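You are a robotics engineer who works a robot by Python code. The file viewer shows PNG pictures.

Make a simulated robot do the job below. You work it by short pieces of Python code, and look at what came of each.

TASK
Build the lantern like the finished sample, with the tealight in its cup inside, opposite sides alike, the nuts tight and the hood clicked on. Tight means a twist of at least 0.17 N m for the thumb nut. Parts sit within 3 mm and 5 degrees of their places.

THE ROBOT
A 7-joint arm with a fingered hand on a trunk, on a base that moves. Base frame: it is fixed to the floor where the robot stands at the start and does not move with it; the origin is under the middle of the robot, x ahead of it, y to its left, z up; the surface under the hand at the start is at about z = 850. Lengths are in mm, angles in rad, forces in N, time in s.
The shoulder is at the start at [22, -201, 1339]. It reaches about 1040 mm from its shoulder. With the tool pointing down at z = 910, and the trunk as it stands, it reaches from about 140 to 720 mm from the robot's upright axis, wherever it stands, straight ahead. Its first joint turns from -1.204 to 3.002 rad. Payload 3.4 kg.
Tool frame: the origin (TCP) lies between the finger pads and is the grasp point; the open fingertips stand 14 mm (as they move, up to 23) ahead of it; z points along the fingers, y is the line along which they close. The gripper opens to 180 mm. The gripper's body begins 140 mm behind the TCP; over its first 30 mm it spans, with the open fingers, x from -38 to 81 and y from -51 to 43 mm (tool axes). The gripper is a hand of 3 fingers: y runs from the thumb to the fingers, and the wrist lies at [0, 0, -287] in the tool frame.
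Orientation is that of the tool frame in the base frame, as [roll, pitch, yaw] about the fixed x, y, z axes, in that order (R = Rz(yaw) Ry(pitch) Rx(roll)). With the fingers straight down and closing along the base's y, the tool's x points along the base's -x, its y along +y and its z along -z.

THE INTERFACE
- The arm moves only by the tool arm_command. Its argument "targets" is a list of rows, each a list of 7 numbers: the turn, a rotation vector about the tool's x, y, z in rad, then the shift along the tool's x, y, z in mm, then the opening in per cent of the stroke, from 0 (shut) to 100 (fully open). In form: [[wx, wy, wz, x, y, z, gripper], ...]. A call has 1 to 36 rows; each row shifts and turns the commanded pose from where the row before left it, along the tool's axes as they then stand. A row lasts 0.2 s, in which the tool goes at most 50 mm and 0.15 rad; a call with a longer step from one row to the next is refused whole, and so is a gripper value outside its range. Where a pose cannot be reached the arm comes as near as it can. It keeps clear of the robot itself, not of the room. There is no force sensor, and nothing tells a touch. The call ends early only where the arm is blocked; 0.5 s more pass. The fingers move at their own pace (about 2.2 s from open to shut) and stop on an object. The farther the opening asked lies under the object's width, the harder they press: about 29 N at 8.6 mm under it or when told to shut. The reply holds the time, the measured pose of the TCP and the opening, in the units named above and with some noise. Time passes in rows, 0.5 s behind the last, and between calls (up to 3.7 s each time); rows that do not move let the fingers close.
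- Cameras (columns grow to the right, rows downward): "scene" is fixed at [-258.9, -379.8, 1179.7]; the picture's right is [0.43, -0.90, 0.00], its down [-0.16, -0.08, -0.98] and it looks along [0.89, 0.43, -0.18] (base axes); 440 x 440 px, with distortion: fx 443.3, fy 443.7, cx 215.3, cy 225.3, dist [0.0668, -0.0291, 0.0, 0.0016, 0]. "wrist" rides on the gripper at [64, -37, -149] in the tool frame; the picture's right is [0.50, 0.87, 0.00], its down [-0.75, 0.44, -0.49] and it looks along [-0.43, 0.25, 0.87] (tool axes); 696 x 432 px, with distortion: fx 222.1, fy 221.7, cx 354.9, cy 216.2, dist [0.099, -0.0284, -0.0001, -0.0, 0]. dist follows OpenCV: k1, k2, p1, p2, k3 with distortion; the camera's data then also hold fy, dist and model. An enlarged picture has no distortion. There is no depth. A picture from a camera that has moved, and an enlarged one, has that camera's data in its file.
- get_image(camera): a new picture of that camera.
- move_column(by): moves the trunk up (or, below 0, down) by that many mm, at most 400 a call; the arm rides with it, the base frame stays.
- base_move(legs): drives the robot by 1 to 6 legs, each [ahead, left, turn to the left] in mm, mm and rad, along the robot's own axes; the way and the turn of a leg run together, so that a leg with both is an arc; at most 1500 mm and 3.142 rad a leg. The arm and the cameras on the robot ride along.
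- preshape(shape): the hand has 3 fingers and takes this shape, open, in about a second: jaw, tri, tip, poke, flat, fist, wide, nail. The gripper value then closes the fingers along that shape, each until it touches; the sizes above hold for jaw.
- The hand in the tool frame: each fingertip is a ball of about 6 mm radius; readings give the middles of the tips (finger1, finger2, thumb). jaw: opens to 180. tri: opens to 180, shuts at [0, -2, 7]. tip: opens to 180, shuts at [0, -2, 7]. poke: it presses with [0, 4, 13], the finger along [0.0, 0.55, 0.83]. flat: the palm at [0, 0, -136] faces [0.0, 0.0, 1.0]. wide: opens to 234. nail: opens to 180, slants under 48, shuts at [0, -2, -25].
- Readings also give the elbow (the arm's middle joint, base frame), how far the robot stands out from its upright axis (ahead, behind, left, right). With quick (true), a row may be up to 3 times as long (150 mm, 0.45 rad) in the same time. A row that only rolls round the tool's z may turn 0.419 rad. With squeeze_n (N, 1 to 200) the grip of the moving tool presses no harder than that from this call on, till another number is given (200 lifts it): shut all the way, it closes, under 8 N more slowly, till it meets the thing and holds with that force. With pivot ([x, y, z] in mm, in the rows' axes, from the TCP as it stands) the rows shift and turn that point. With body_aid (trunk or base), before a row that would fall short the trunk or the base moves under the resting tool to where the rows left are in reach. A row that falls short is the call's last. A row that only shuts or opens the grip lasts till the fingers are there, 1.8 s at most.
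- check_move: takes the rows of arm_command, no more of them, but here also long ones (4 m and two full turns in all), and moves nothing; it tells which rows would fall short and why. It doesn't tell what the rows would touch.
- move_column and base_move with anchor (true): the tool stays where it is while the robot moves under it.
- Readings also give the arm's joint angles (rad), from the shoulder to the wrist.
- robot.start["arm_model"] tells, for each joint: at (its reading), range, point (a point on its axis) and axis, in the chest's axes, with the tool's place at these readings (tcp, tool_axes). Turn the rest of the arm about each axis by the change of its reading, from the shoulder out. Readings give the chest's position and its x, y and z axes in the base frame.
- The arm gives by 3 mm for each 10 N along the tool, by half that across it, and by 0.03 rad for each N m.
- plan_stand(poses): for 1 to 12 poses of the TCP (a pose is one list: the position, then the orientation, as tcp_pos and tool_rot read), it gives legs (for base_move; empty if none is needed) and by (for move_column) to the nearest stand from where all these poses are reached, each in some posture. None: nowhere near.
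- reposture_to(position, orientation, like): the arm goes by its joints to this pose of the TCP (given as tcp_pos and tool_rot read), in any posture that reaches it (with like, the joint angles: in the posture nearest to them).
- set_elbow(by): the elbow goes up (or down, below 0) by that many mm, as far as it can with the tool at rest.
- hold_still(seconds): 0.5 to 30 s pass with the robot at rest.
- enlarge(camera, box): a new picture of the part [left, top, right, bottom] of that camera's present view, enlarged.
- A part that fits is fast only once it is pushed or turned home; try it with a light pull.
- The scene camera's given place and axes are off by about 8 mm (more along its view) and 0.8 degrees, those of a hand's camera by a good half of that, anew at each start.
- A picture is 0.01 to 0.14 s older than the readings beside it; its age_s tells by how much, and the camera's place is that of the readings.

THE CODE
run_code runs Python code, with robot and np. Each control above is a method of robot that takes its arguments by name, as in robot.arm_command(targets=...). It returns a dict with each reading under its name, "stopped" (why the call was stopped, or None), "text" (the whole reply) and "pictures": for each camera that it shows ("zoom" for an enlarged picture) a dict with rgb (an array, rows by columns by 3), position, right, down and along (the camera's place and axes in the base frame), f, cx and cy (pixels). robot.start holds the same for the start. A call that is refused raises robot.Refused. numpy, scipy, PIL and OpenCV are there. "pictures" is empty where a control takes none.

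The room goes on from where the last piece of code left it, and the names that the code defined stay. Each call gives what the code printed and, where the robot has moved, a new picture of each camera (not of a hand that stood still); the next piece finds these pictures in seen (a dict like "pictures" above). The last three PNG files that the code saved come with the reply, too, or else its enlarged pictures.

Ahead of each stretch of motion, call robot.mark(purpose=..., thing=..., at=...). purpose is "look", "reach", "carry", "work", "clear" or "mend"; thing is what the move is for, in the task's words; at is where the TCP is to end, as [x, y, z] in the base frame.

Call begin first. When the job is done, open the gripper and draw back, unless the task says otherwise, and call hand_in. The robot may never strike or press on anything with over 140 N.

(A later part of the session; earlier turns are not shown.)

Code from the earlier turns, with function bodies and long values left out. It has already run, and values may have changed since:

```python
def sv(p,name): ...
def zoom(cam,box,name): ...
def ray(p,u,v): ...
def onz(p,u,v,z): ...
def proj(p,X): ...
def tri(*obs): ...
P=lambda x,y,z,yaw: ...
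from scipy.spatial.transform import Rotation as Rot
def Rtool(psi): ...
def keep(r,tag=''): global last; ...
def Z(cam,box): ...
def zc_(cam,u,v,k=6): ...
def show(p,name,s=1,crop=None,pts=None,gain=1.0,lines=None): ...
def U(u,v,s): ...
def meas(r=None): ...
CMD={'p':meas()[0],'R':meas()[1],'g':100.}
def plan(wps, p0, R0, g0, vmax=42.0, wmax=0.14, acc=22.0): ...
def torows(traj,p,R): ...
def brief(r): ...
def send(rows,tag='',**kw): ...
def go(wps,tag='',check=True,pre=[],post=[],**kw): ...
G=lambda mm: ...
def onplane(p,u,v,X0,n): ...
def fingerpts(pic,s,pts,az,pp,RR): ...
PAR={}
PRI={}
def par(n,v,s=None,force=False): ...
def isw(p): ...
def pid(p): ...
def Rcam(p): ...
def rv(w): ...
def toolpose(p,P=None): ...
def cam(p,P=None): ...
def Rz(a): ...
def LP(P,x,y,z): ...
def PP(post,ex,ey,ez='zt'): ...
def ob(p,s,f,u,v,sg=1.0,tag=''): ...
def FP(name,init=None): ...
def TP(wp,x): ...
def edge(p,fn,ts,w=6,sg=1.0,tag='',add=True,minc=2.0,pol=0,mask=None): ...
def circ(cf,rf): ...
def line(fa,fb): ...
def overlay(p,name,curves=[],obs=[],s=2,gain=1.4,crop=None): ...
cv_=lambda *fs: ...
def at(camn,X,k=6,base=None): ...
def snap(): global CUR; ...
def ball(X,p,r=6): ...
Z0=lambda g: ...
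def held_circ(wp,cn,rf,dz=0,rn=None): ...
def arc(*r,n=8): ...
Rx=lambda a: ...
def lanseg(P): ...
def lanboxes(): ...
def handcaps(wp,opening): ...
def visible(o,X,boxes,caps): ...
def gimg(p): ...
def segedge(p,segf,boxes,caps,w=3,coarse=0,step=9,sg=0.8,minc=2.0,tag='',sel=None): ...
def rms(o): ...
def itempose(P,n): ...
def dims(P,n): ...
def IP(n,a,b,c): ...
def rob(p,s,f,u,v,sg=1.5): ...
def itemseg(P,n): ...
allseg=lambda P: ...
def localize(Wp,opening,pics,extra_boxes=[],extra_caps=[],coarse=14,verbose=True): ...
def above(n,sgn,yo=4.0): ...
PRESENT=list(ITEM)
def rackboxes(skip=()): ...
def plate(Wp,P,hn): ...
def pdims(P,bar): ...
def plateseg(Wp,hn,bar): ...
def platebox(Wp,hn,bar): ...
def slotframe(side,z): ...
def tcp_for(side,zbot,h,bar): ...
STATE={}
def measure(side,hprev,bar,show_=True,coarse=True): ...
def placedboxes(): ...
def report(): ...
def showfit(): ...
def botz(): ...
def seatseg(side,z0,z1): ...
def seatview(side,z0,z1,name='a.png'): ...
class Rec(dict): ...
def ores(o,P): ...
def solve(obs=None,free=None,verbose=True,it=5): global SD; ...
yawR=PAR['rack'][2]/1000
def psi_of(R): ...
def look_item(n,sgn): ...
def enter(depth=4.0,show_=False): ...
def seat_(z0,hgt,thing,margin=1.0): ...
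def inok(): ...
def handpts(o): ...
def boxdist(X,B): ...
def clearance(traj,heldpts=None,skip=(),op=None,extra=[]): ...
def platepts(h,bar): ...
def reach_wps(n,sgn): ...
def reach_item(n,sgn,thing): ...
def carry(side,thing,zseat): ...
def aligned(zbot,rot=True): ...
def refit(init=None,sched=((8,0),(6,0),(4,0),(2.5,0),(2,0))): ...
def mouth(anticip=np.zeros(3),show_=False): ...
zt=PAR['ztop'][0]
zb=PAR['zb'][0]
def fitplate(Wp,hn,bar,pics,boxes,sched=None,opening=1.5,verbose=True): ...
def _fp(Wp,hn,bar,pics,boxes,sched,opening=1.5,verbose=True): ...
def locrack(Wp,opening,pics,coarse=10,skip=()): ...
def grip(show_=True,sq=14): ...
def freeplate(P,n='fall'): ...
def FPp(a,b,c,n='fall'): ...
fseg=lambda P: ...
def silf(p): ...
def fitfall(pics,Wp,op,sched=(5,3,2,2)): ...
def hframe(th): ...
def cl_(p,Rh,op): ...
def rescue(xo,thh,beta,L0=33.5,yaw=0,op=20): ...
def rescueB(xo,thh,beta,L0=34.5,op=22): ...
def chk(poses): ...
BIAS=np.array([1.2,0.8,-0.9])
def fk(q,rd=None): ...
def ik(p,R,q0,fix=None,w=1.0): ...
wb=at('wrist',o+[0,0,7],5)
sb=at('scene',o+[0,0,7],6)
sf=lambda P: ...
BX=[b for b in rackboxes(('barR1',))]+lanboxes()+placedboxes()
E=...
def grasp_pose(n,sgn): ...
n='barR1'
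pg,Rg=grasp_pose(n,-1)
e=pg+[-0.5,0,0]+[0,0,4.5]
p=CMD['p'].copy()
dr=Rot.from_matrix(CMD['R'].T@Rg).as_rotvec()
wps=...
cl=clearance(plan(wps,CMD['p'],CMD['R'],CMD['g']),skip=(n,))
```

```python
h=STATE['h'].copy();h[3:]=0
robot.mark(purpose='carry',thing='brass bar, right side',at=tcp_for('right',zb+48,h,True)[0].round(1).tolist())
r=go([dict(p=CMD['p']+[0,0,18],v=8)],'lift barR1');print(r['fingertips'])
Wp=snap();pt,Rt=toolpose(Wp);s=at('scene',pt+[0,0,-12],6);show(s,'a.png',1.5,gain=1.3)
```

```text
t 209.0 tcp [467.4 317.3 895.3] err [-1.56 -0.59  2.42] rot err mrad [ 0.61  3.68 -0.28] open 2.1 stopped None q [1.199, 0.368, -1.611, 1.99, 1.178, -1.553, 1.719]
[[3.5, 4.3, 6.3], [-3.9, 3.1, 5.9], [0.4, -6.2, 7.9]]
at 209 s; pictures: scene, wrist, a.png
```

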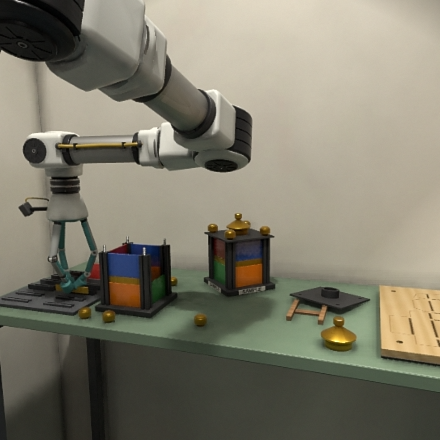

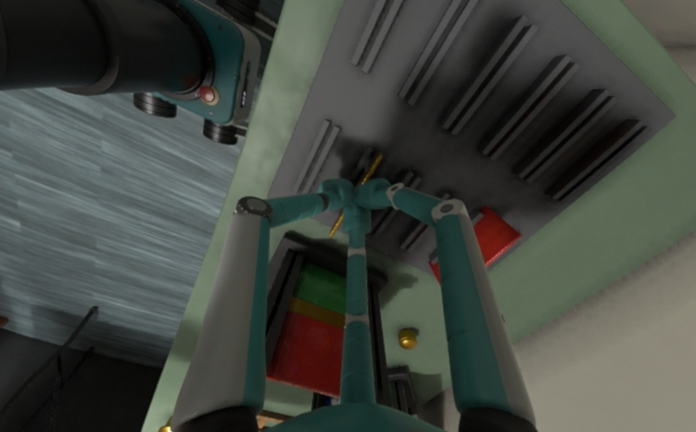

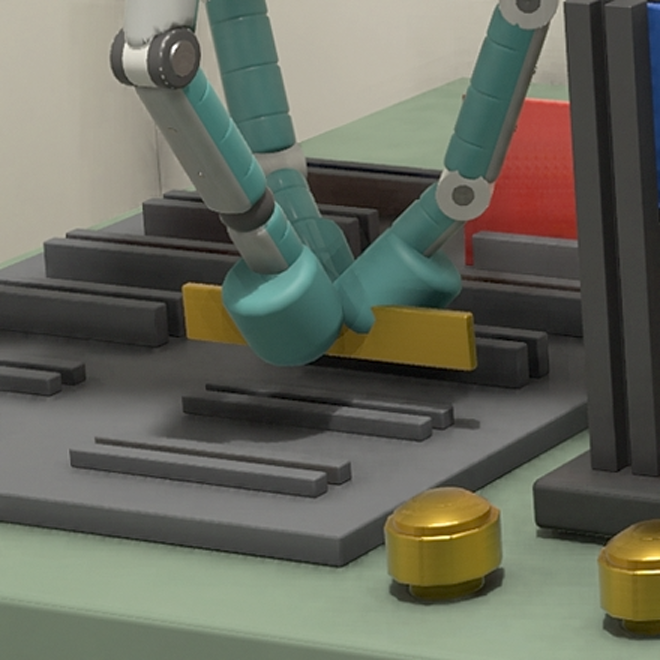

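```python
def carry2(side,thing,zseat):
    n=STATE['item'];bar=STATE['bar']
    h=STATE['h'].copy();h[3:]=0
    pT,RT=tcp_for(side,995,h,bar);pT=pT+[0.0,0.0,-1.3]
    p=CMD['p'].copy();dr=Rot.from_matrix(CMD['R'].T@RT).as_rotvec()
    wps=[dict(p=np.r_[p[:2],pT[2]-20],r=30),dict(p=np.r_[0.72*p[:2]+0.28*pT[:2],pT[2]+26],R=CMD['R']@rv(0.3*dr),r=30),dict(p=pT+[0,0,26],R=RT,r=10),dict(p=pT,v=11)]
    cl=clearance(plan(wps,CMD['p'],CMD['R'],0),platepts(h,bar),skip=(n,));print('clear',cl);assert min(cl[1:-2])>=5
    r=go(wps,'carry '+n);PRESENT.remove(n)
    measure(side,STATE['h'],bar)
STATE['h'][3]=-15;STATE['h'][2]=2.5
carry2('right','brass bar, right side',zb+48)
```

```text
clear [42, 43, 50, 40, 33, 25, 24, 25, 28, 31, 33, 33, 34, 29, 27, 21, 10, 3]
t 213.2 tcp [ 513.4  126.4 1012.2] err [-2.07 -0.05  2.52] rot err mrad [-1.79  1.82 -2.75] open 2.1 stopped None q [1.063, 0.801, -1.105, 2.272, 1.346, -1.859, 3.019]
loc [-1.04  0.39  0.78  0.32  0.61  0.36] [(17, 0.75), (84, 0.31), (103, 0.34), (146, 0.29)]
held [ -0.66  -2.13   3.62 -42.94   2.3   -2.91] score 29 [(10, 0.44), (10, 0.23), (11, 0.31)]
tool err [-0.96 -1.2   1.44] [-1.72 -0.53 -1.98]
corner A [ -1.71   1.94 -17.65] corner B [ -1.71   2.02 -17.44] rot [-44.71   2.6   -0.92]
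at 213 s; pictures: scene, wrist, a.png, b.png, c.png
```

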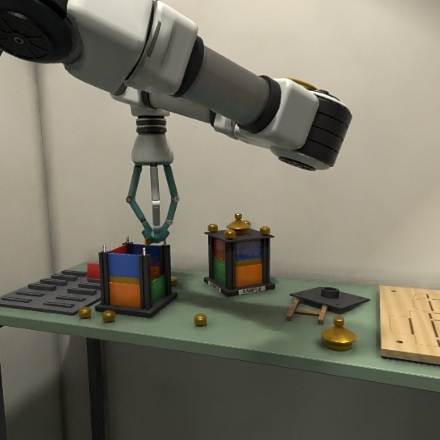

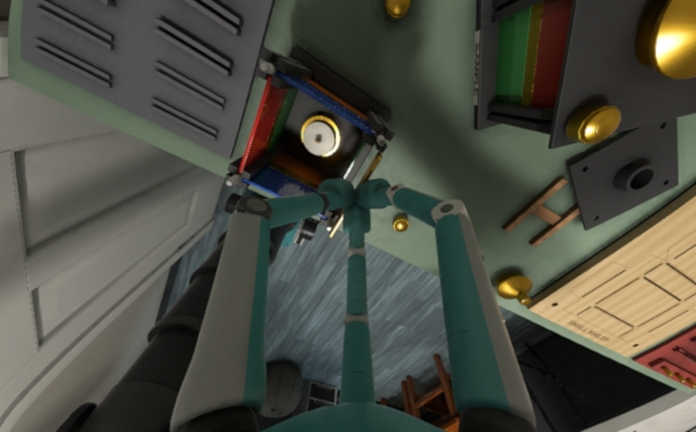

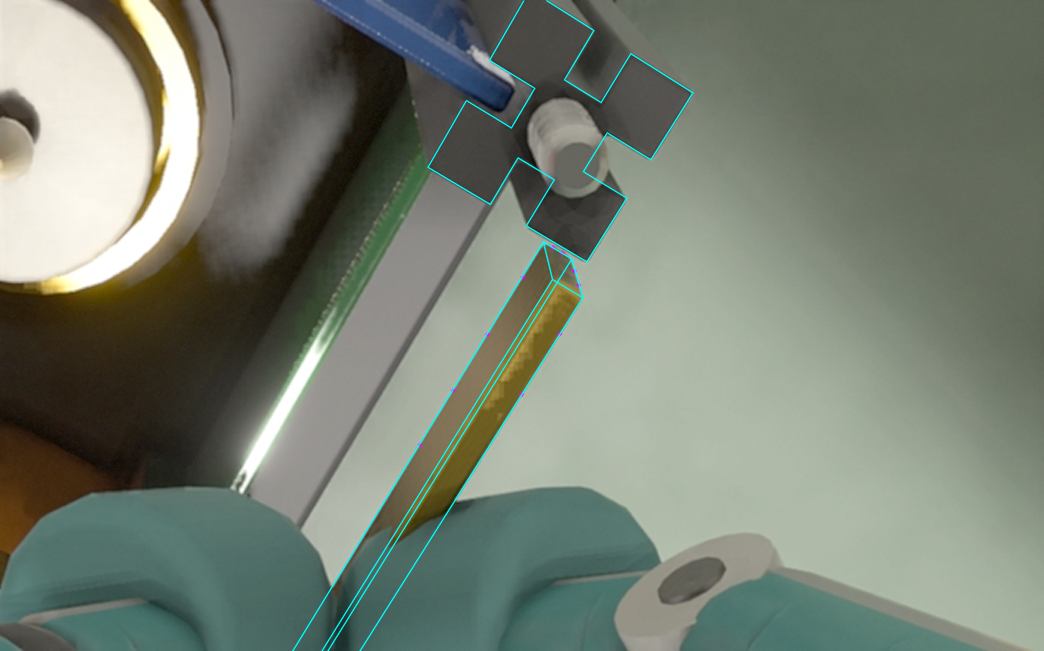

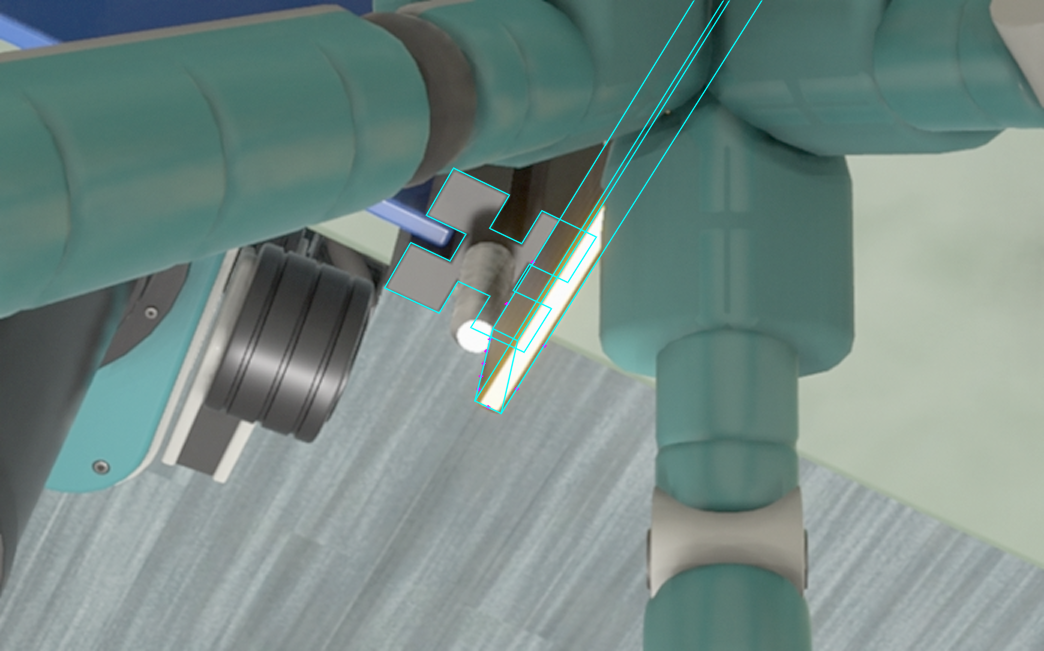

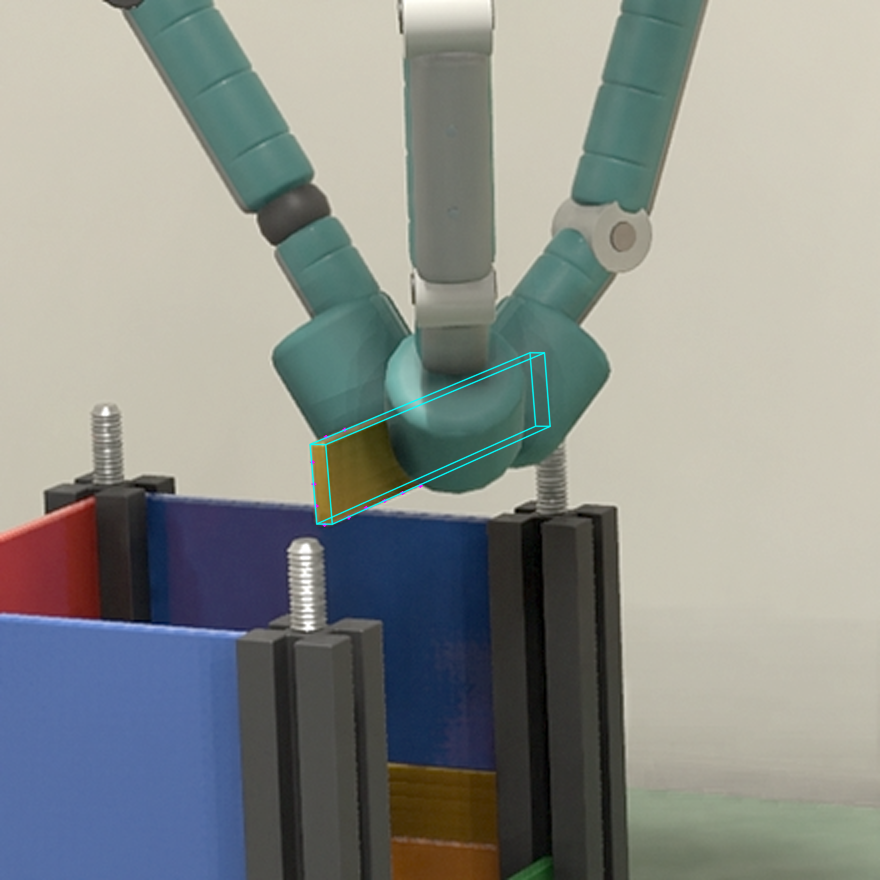

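```python
PAR[STATE['hn']][3]=-20
p0,R0_=aligned(botz()-1.2);p1,R1=aligned(zt+11);p2_,_=aligned(zt+2.5)
go([dict(p=p0,R=R1,v=5,r=1),dict(p=p1,v=7,r=2),dict(p=p2_,v=7)],'mouth')
measure(STATE['side'],PAR[STATE['hn']],True,coarse=False,show_=True)
```

```text
t 214.4 tcp [516.7 128.7 996.2] err [-0.35  0.46  1.56] rot err mrad [ 1.56  2.56 -0.83] open 2.1 stopped None q [1.038, 0.799, -1.121, 2.253, 1.311, -1.829, 3.0]
loc [ 0.16 -0.32 -0.36  0.91  0.43 -0.42] [(26, 0.47), (79, 0.36), (111, 0.27), (155, 0.32)]
held [ -0.7   -2.22   3.78 -51.61  -3.61   0.98] score 21 [(6, 0.09), (10, 0.58), (8, 0.23)]
tool err [0.04 0.07 0.71] [ 4.38  0.79 -0.56]
corner A [ 1.   -0.83 -1.37] corner B [ 1.   -1.03 -1.91] rot [-43.39  -6.6    2.37]
at 214 s; pictures: scene, wrist, a.png, b.png, c.png
```

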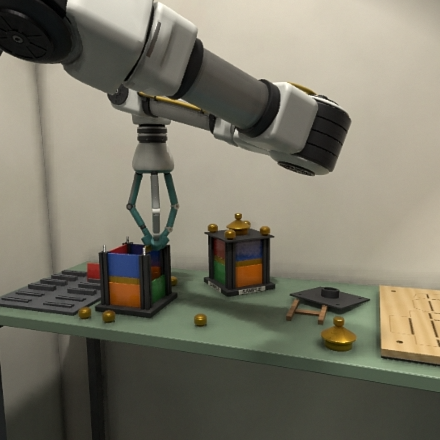

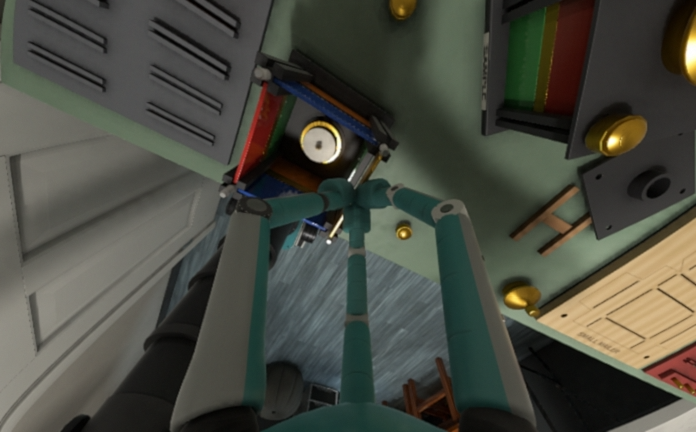

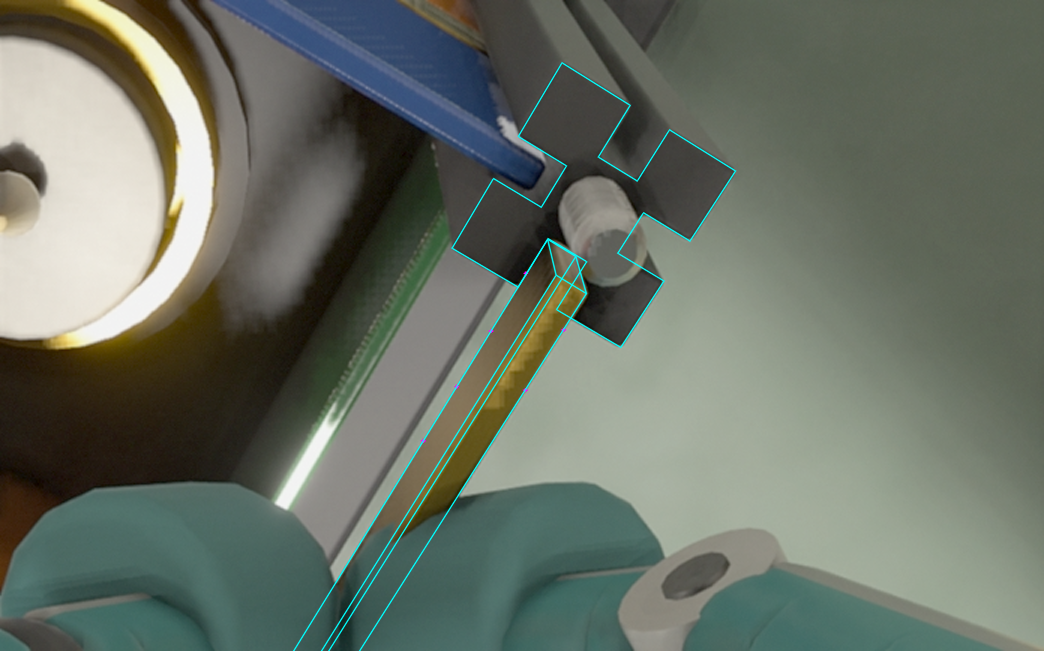

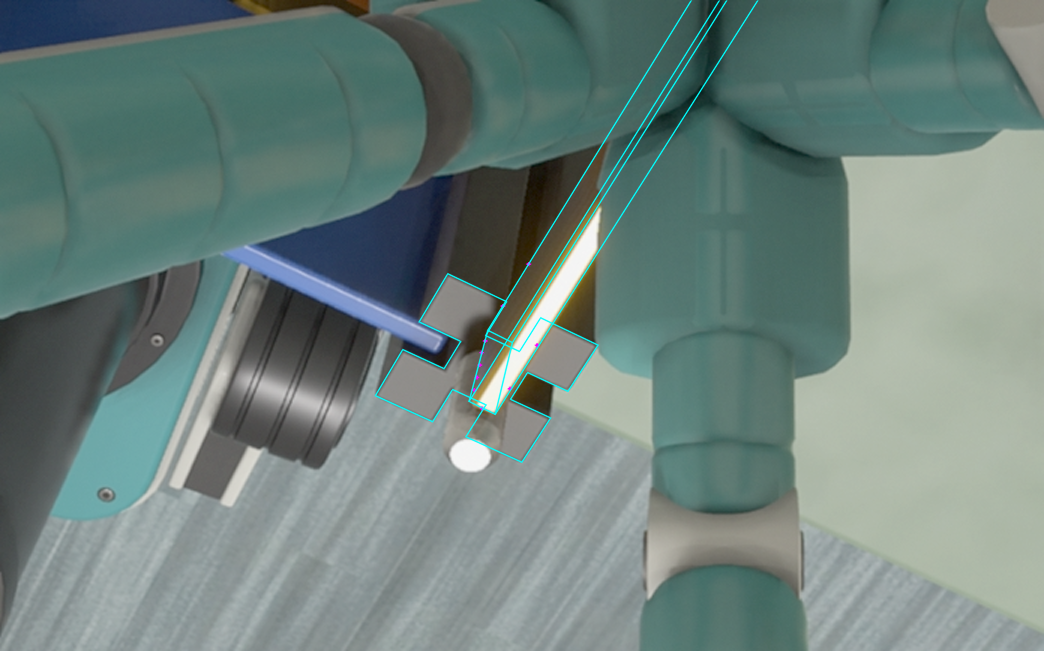

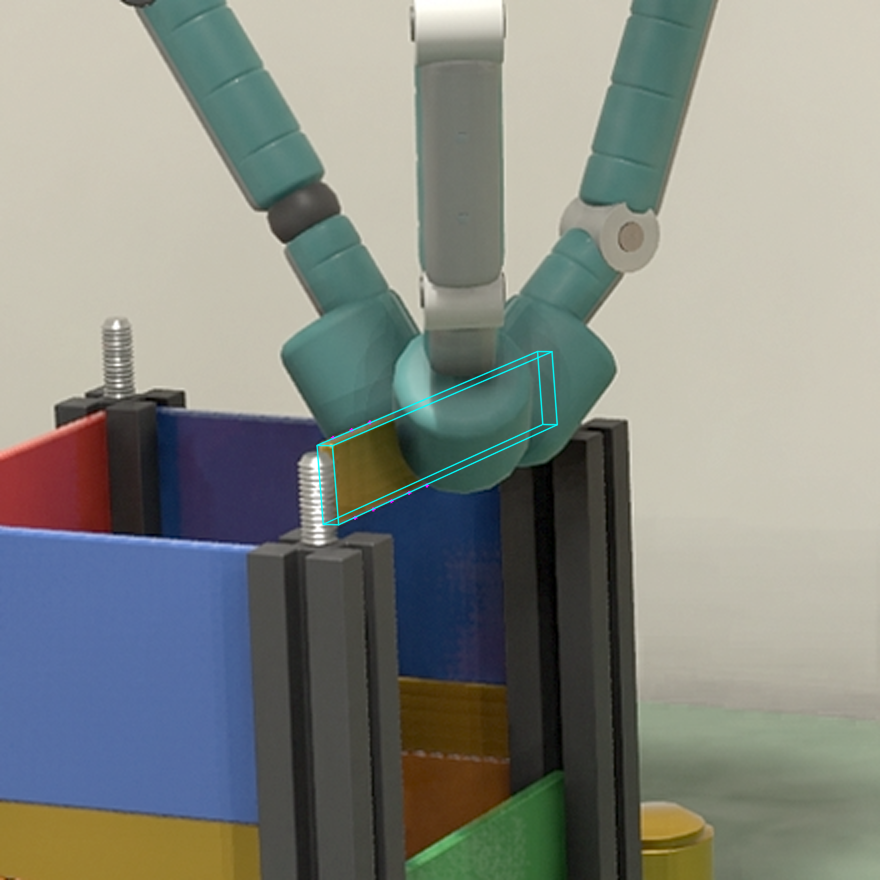

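```python
p1,_=aligned(zt+1.4,rot=False);print(p1-CMD['p'])
send(torows([(p1,CMD['R'],0)],CMD['p'],CMD['R']),'centre')
measure(STATE['side'],PAR[STATE['hn']],True,coarse=False,show_=False);show(STATE['pics'][0],'a.png',1.5,gain=1.6);show(STATE['pics'][1],'b.png',1.5,gain=1.3)
```

```text
[-0.9  -1.03 -0.24]
t 214.6 tcp [516.6 128.8 996.1] err [0.45 1.59 1.69] rot err mrad [ 1.56  2.56 -0.83] open 2.1 stopped None q [1.037, 0.799, -1.121, 2.255, 1.311, -1.829, 3.0]
loc [ 0.16 -0.21 -0.32  0.82  0.1  -0.64] [(25, 0.46), (78, 0.34), (112, 0.27), (157, 0.34)]
held [ -0.62  -2.2    3.9  -53.06  -6.85   2.07] score 21 [(7, 0.19), (9, 0.53), (8, 0.27)]
tool err [0.76 1.31 0.89] [ 4.34  0.42 -0.64]
corner A [ 0.89 -0.96 -1.07] corner B [ 0.89 -1.27 -1.84] rot [-44.92  -9.47   3.54]
at 215 s; pictures: scene, wrist, a.png, b.png
```

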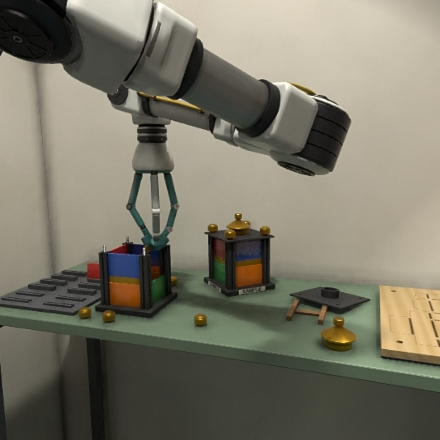

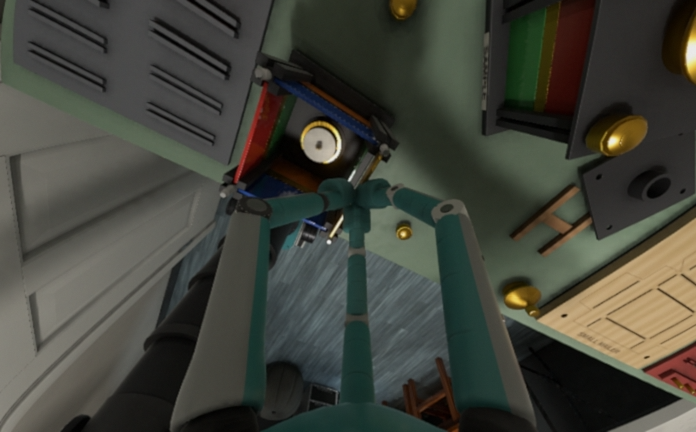

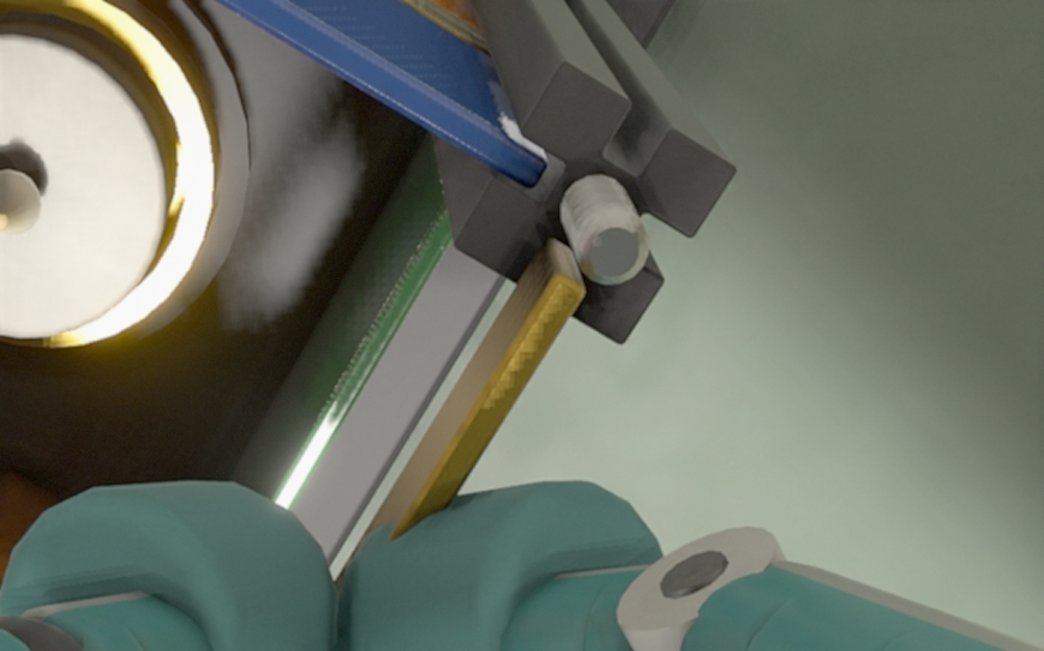

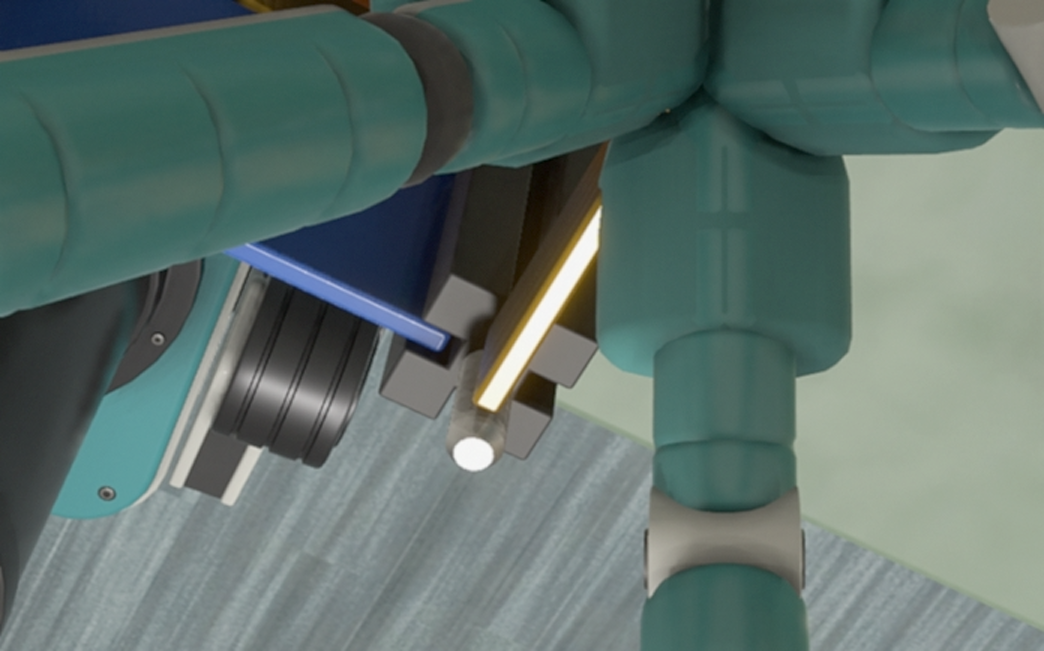

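```python
measure(STATE['side'],PAR[STATE['hn']],True,coarse=False,show_=False);show(STATE['pics'][0],'a.png',1.5,gain=1.6)
```

```text
loc [ 0.17 -0.22 -0.33  0.81  0.24 -0.56] [(26, 0.46), (79, 0.38), (112, 0.25), (156, 0.35)]
held [ -0.67  -2.19   3.94 -53.92  -7.72   1.7 ] score 20 [(6, 0.18), (9, 0.53), (8, 0.23)]
tool err [0.77 1.31 0.88] [ 4.33  0.56 -0.56]
corner A [ 0.83 -0.96 -0.98] corner B [ 0.84 -1.23 -1.84] rot [-45.78 -10.48   3.08]
at 215 s; pictures: a.png
```

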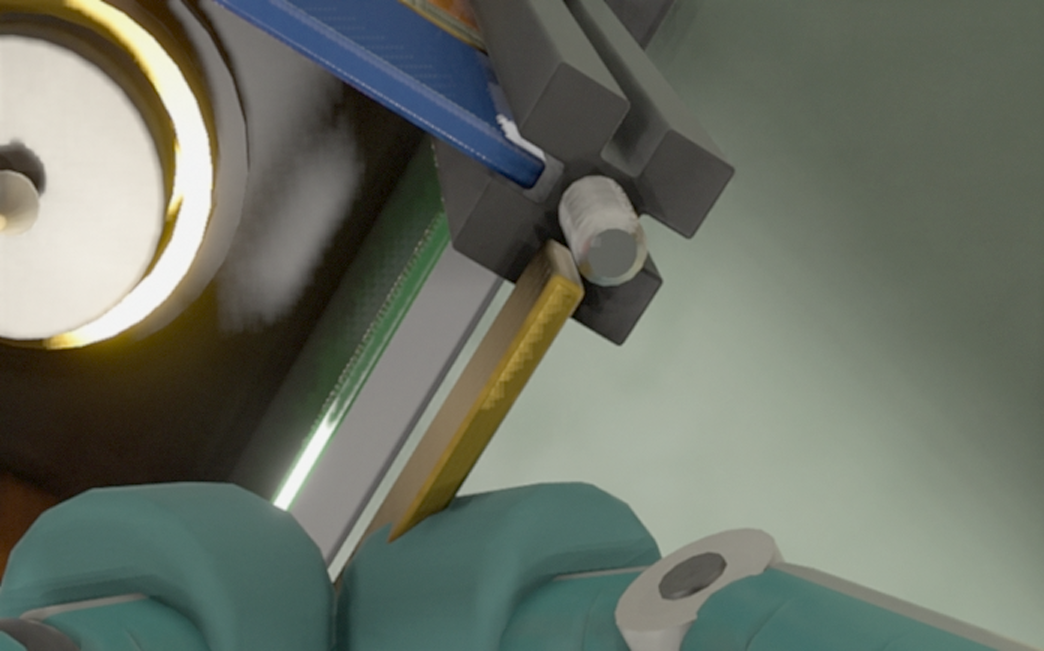

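```python
p1,_=aligned(botz(),rot=False);d=(p1-CMD['p'])*[0.9,0.9,0];print(d)
send(torows([(CMD['p']+d,CMD['R'],0)],CMD['p'],CMD['R']),'centre')
measure(STATE['side'],PAR[STATE['hn']],True,coarse=False,show_=False);show(STATE['pics'][0],'a.png',1.5,gain=1.6)
```

```text
[-0.64 -1.06  0.  ]
t 215.4 tcp [515.2 125.8 996.2] err [-0.31 -0.35  1.79] rot err mrad [ 3.55  2.77 -0.84] open 2.1 stopped None q [1.035, 0.805, -1.119, 2.26, 1.312, -1.829, 3.0]
loc [ 0.21  1.41 -0.8   2.04 -0.48 -1.06] [(22, 0.59), (87, 0.4), (111, 0.29), (156, 0.33)]
held [ -0.58  -2.21   3.95 -53.93  -5.54   1.61] score 24 [(11, 0.42), (9, 0.83), (8, 0.28)]
tool err [0.15 0.36 1.12] [ 4.11  0.64 -0.66]
corner A [-0.52  0.89 -1.3 ] corner B [-0.51  0.62 -1.99] rot [-46.    -8.41   3.09]
at 215 s; pictures: scene, wrist, a.png
```

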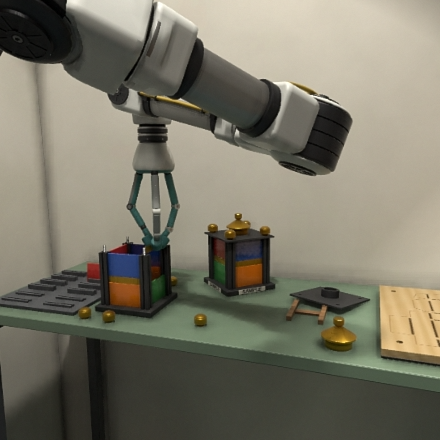

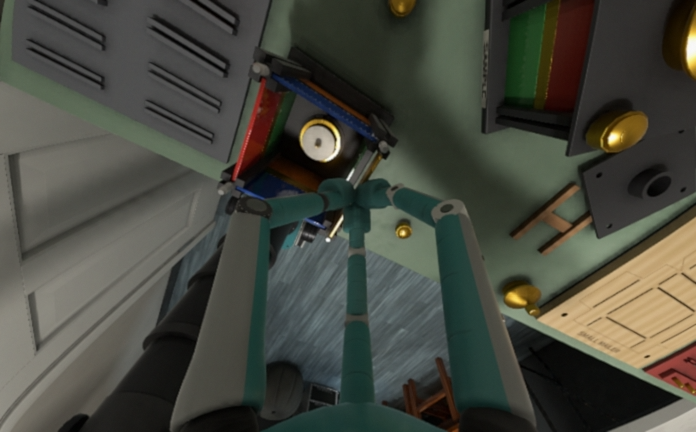

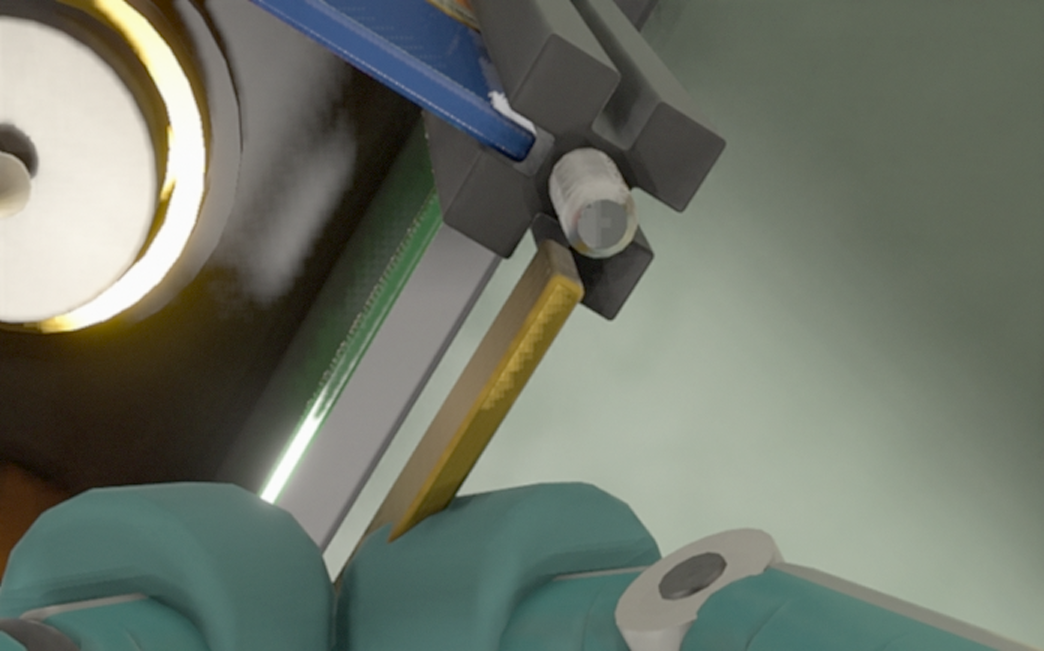

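```python
h0=PAR[STATE['hn']].copy()
c,Rs=slotframe('right',zt);p=CMD['p'].copy();lat=Rs@[0.45,-0.6,0];b=botz();print(lat,b)
send(torows([(p+lat+[0,0,1.0],CMD['R'],0),(p+lat+[0,0,-0.6],CMD['R'],0),(p+lat+[0,0,-3],CMD['R'],0),(p+lat+[0,0,-5.8],CMD['R'],0)],CMD['p'],CMD['R']),'enter')
measure('right',h0,True,coarse=True,show_=False);print('shift in hand',PAR[STATE['hn']]-h0,inok())
show(STATE['pics'][0],'a.png',1.2,gain=1.6);show(STATE['pics'][2],'b.png',1.5,gain=1.4)
```

```text
[ 0.38  0.64 -0.  ] 978.1286490666004
t 216.5 tcp [516.1 127.8 988.8] err [0.21 1.   0.19] rot err mrad [ 1.56  2.56 -0.83] open 2.1 stopped None q [1.026, 0.801, -1.126, 2.255, 1.297, -1.822, 2.997]
loc [-0.19  0.38  0.15  0.54 -0.37 -0.17] [(27, 0.38), (79, 0.36), (114, 0.33), (159, 0.34)]
held [ -0.54  -2.22   3.81 -54.71  -7.27   1.09] score 18 [(8, 0.24), (8, 0.63), (4, 0.24)]
tool err [-0.2   0.77  0.81] [ 4.31  0.96 -0.57]
corner A [-0.36 -0.18  4.76] corner B [-0.36 -0.4   3.91] rot [-46.54 -10.43   2.46]
shift in hand [ 0.04 -0.01 -0.13 -0.77 -1.73 -0.51] True
at 216 s; pictures: scene, wrist, a.png, b.png
```

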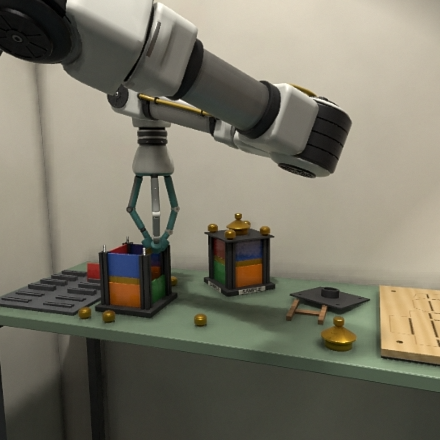

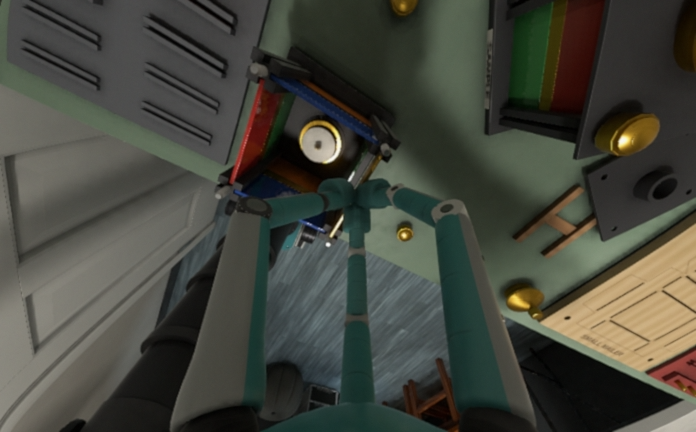

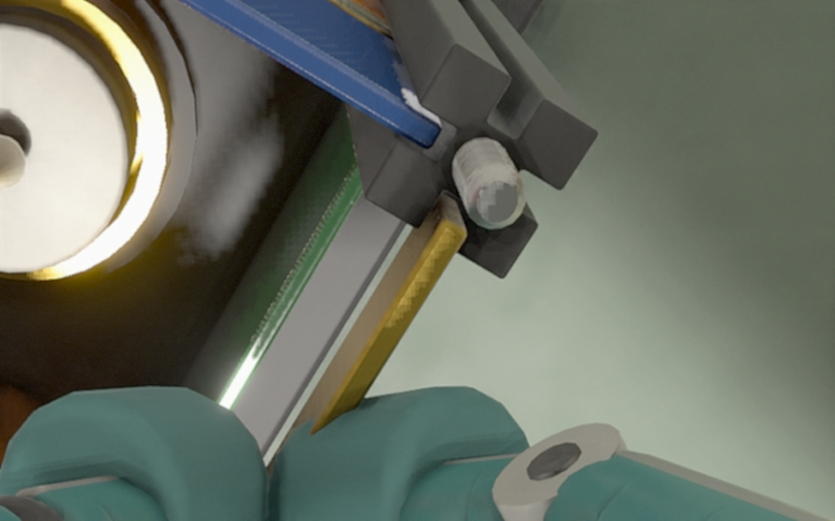

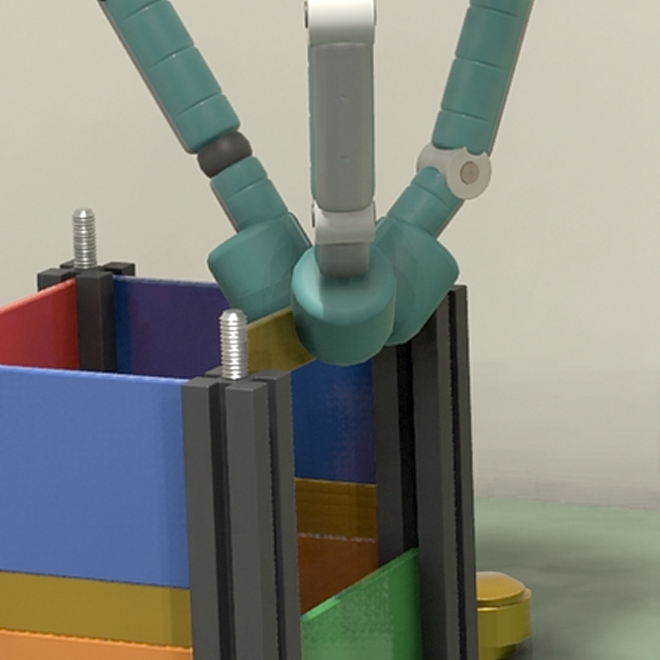

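```python
PAR[STATE['hn']][3]=-30
seat_(zb+48,14,'brass bar, right side',0.8)
Wp=snap();o,R=itempose(PAR,'redR');print(o, proj(cam(Wp),o))
```

```text
t 217.8 tcp [516.1 127.3 931.5] err [-0.22  1.09  0.9 ] rot err mrad [ 1.56  2.56 -0.83] open 2.0 stopped None q [0.934, 0.799, -1.187, 2.208, 1.164, -1.738, 2.951]
t 219.2 tcp [516.1 127.3 931.7] err [-0.22  1.09  1.1 ] rot err mrad [ 1.56  2.56 -0.83] open 23.1 stopped None q [0.934, 0.799, -1.187, 2.21, 1.162, -1.738, 2.951]
[583.84 332.21 859.99] [[158.67 -90.66]]
at 219 s; pictures: scene, wrist, a.png, b.png
```

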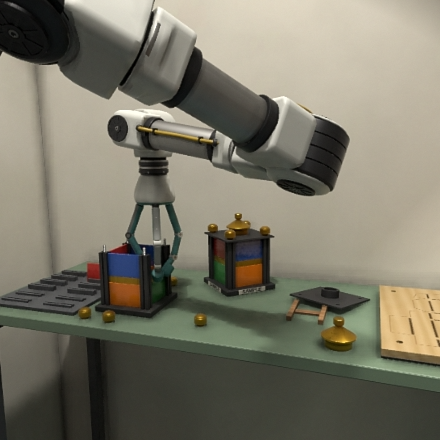

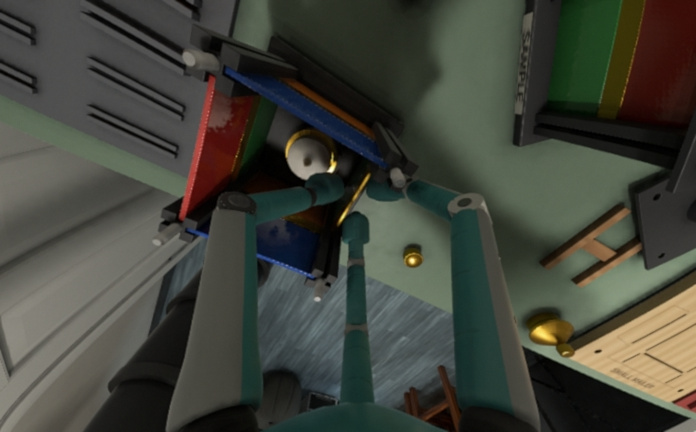

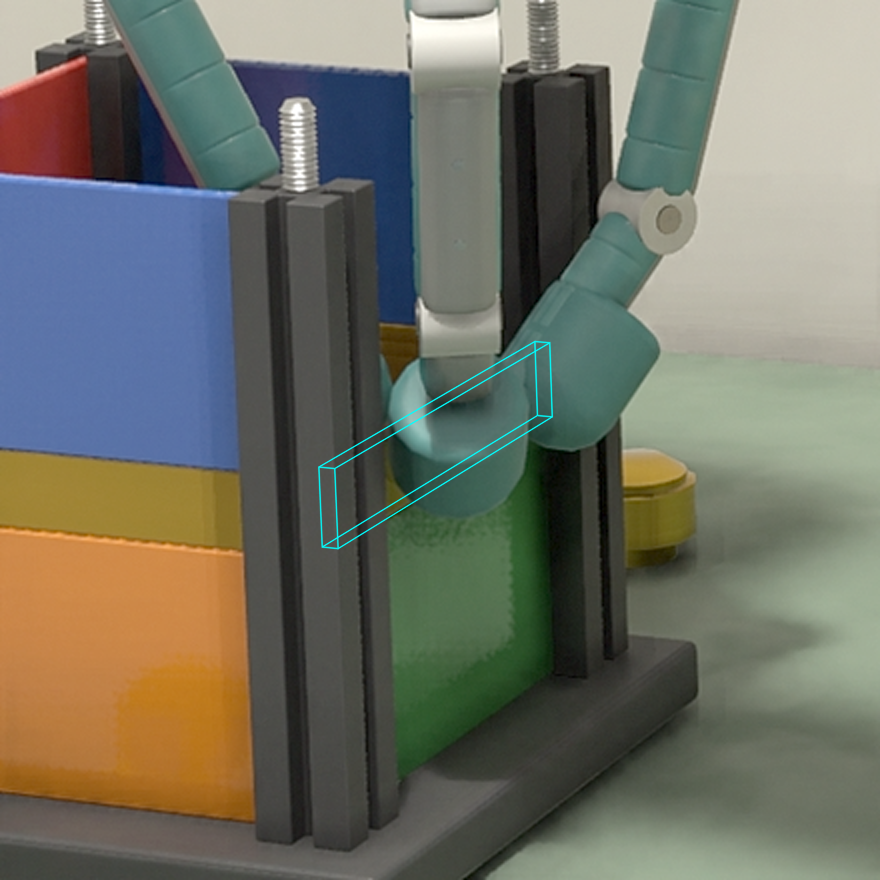

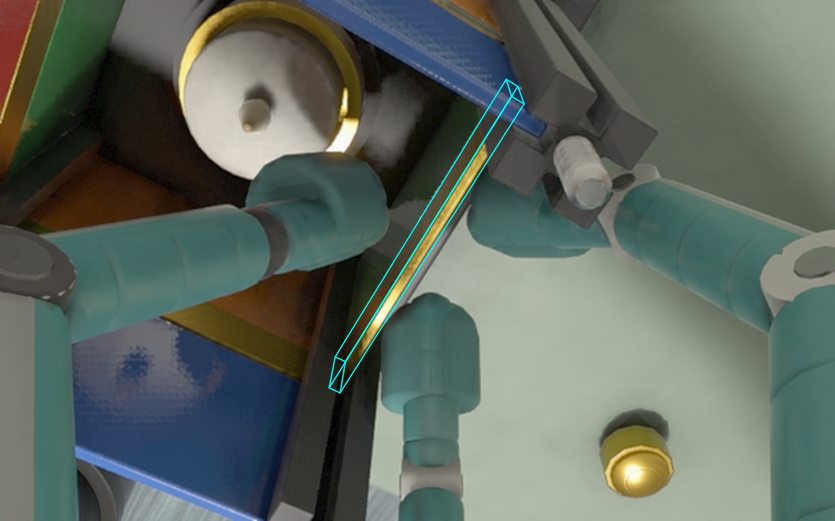

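```python
par('o_redR',[0.0,-0.8,0,65],[0.6,1.5,5,30],force=True)
reach_item('redR',-1,'red pane, right side')
```

```text
clear [4, 8, 9, 20, 26, 28, 35, 27, 24, 22, 22, 29, 44, 59, 71, 78, 75, 75, 75, 75]
t 223.7 tcp [588.7 335.3 901.1] err [-1.16  1.77  1.57] rot err mrad [ 0.17 -1.58 -1.28] open 24.3 stopped None q [1.215, 0.274, -1.494, 1.597, 1.218, -1.555, 1.4]
loc [-0.98 -2.42 -0.3   0.15 -0.86 -0.5 ] [(44, 0.49), (10, 0.87), (10, 0.96), (16, 0.43), (86, 0.56), (84, 0.46), (5, 0.97), (23, 0.3)]
tool err [-1.03  0.65  0.52] [ 4.11 -0.05  0.49] to go (tool) [-1.43 -1.12  1.61]
at 224 s; pictures: scene, wrist, a.png, b.png
```

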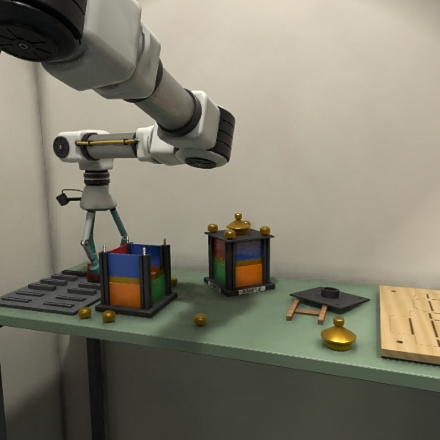

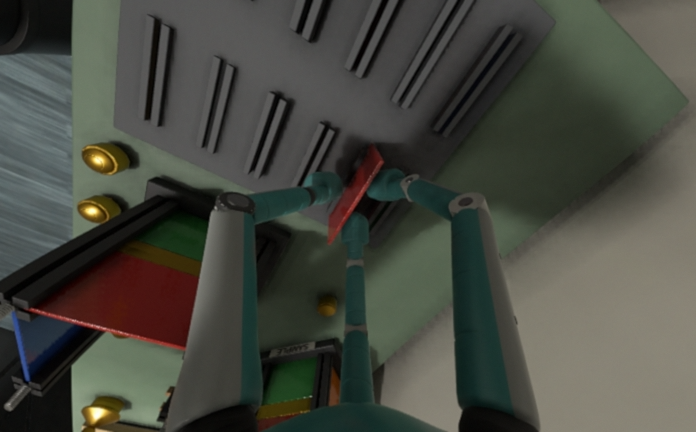

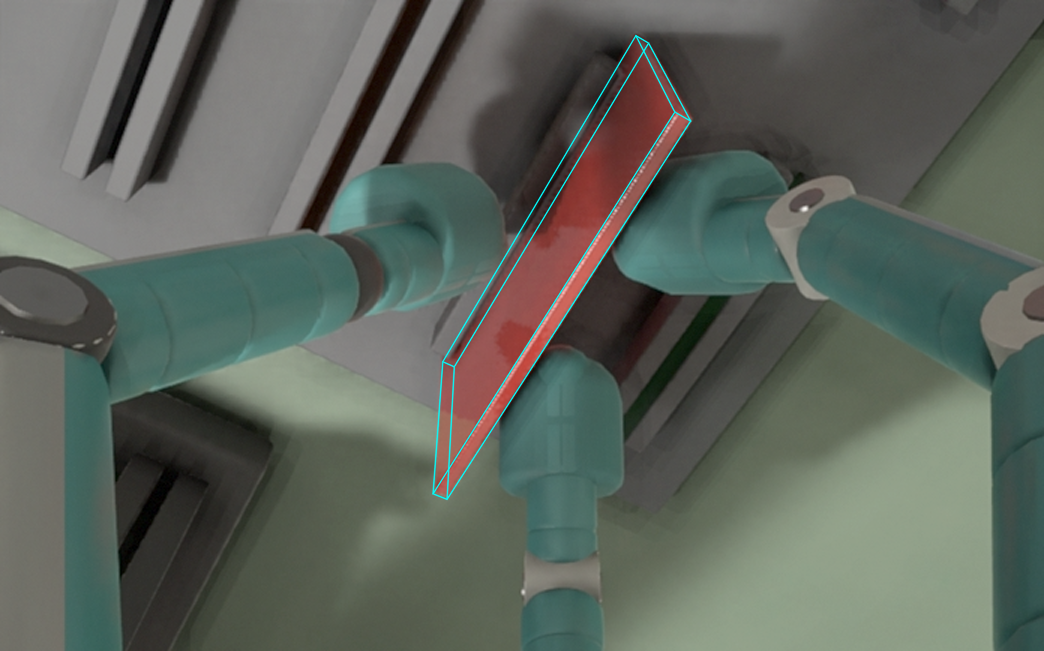

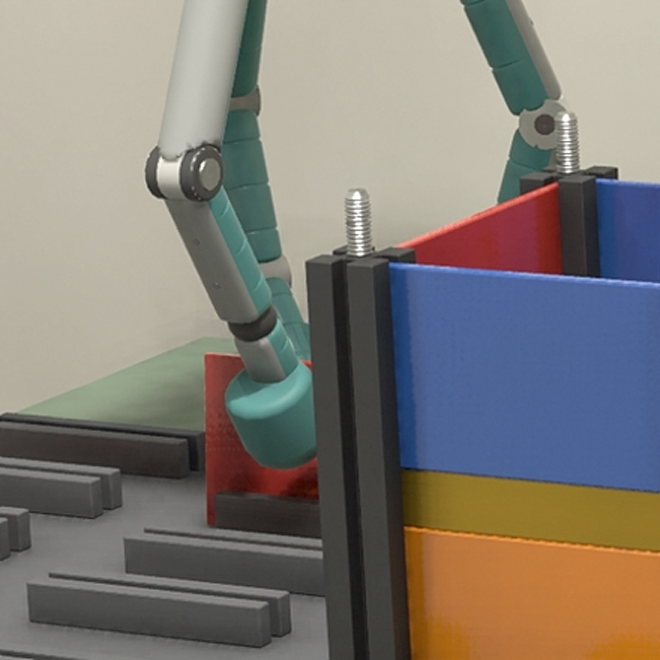

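```python
STATE['dgrasp']=STATE['dgrasp']-CMD['R'][:,1]*1.4
PAR['o_redR'][3]=20
grip(True,sq=11); print(STATE['h'])
```

```text
t 225.3 tcp [587.  331.4 898.1] err [-0.5  -0.45  0.19] rot err mrad [ 0.17 -1.58 -1.28] open 3.3 stopped None q [1.21, 0.283, -1.496, 1.611, 1.215, -1.555, 1.407]
[[3.9, 2.9, 7.6], [-4.9, 3.6, 5.8], [0.1, -7.6, 7.7]]
loc [ 0.22 -0.14  0.01 -0.31  0.37 -0.02] [(84, 0.33), (82, 0.25), (3, 0.27), (21, 0.21)]
expected [ 0.08 -2.78 -8.42]
held [  0.73  -3.32  -8.11 -26.02  -5.77   1.22] score 53 [(25, 0.19), (23, 0.46), (13, 0.55)]
[  0.73  -3.32  -8.11 -26.02  -5.77   1.22]
at 225 s; pictures: scene, wrist, a.png, b.png
```

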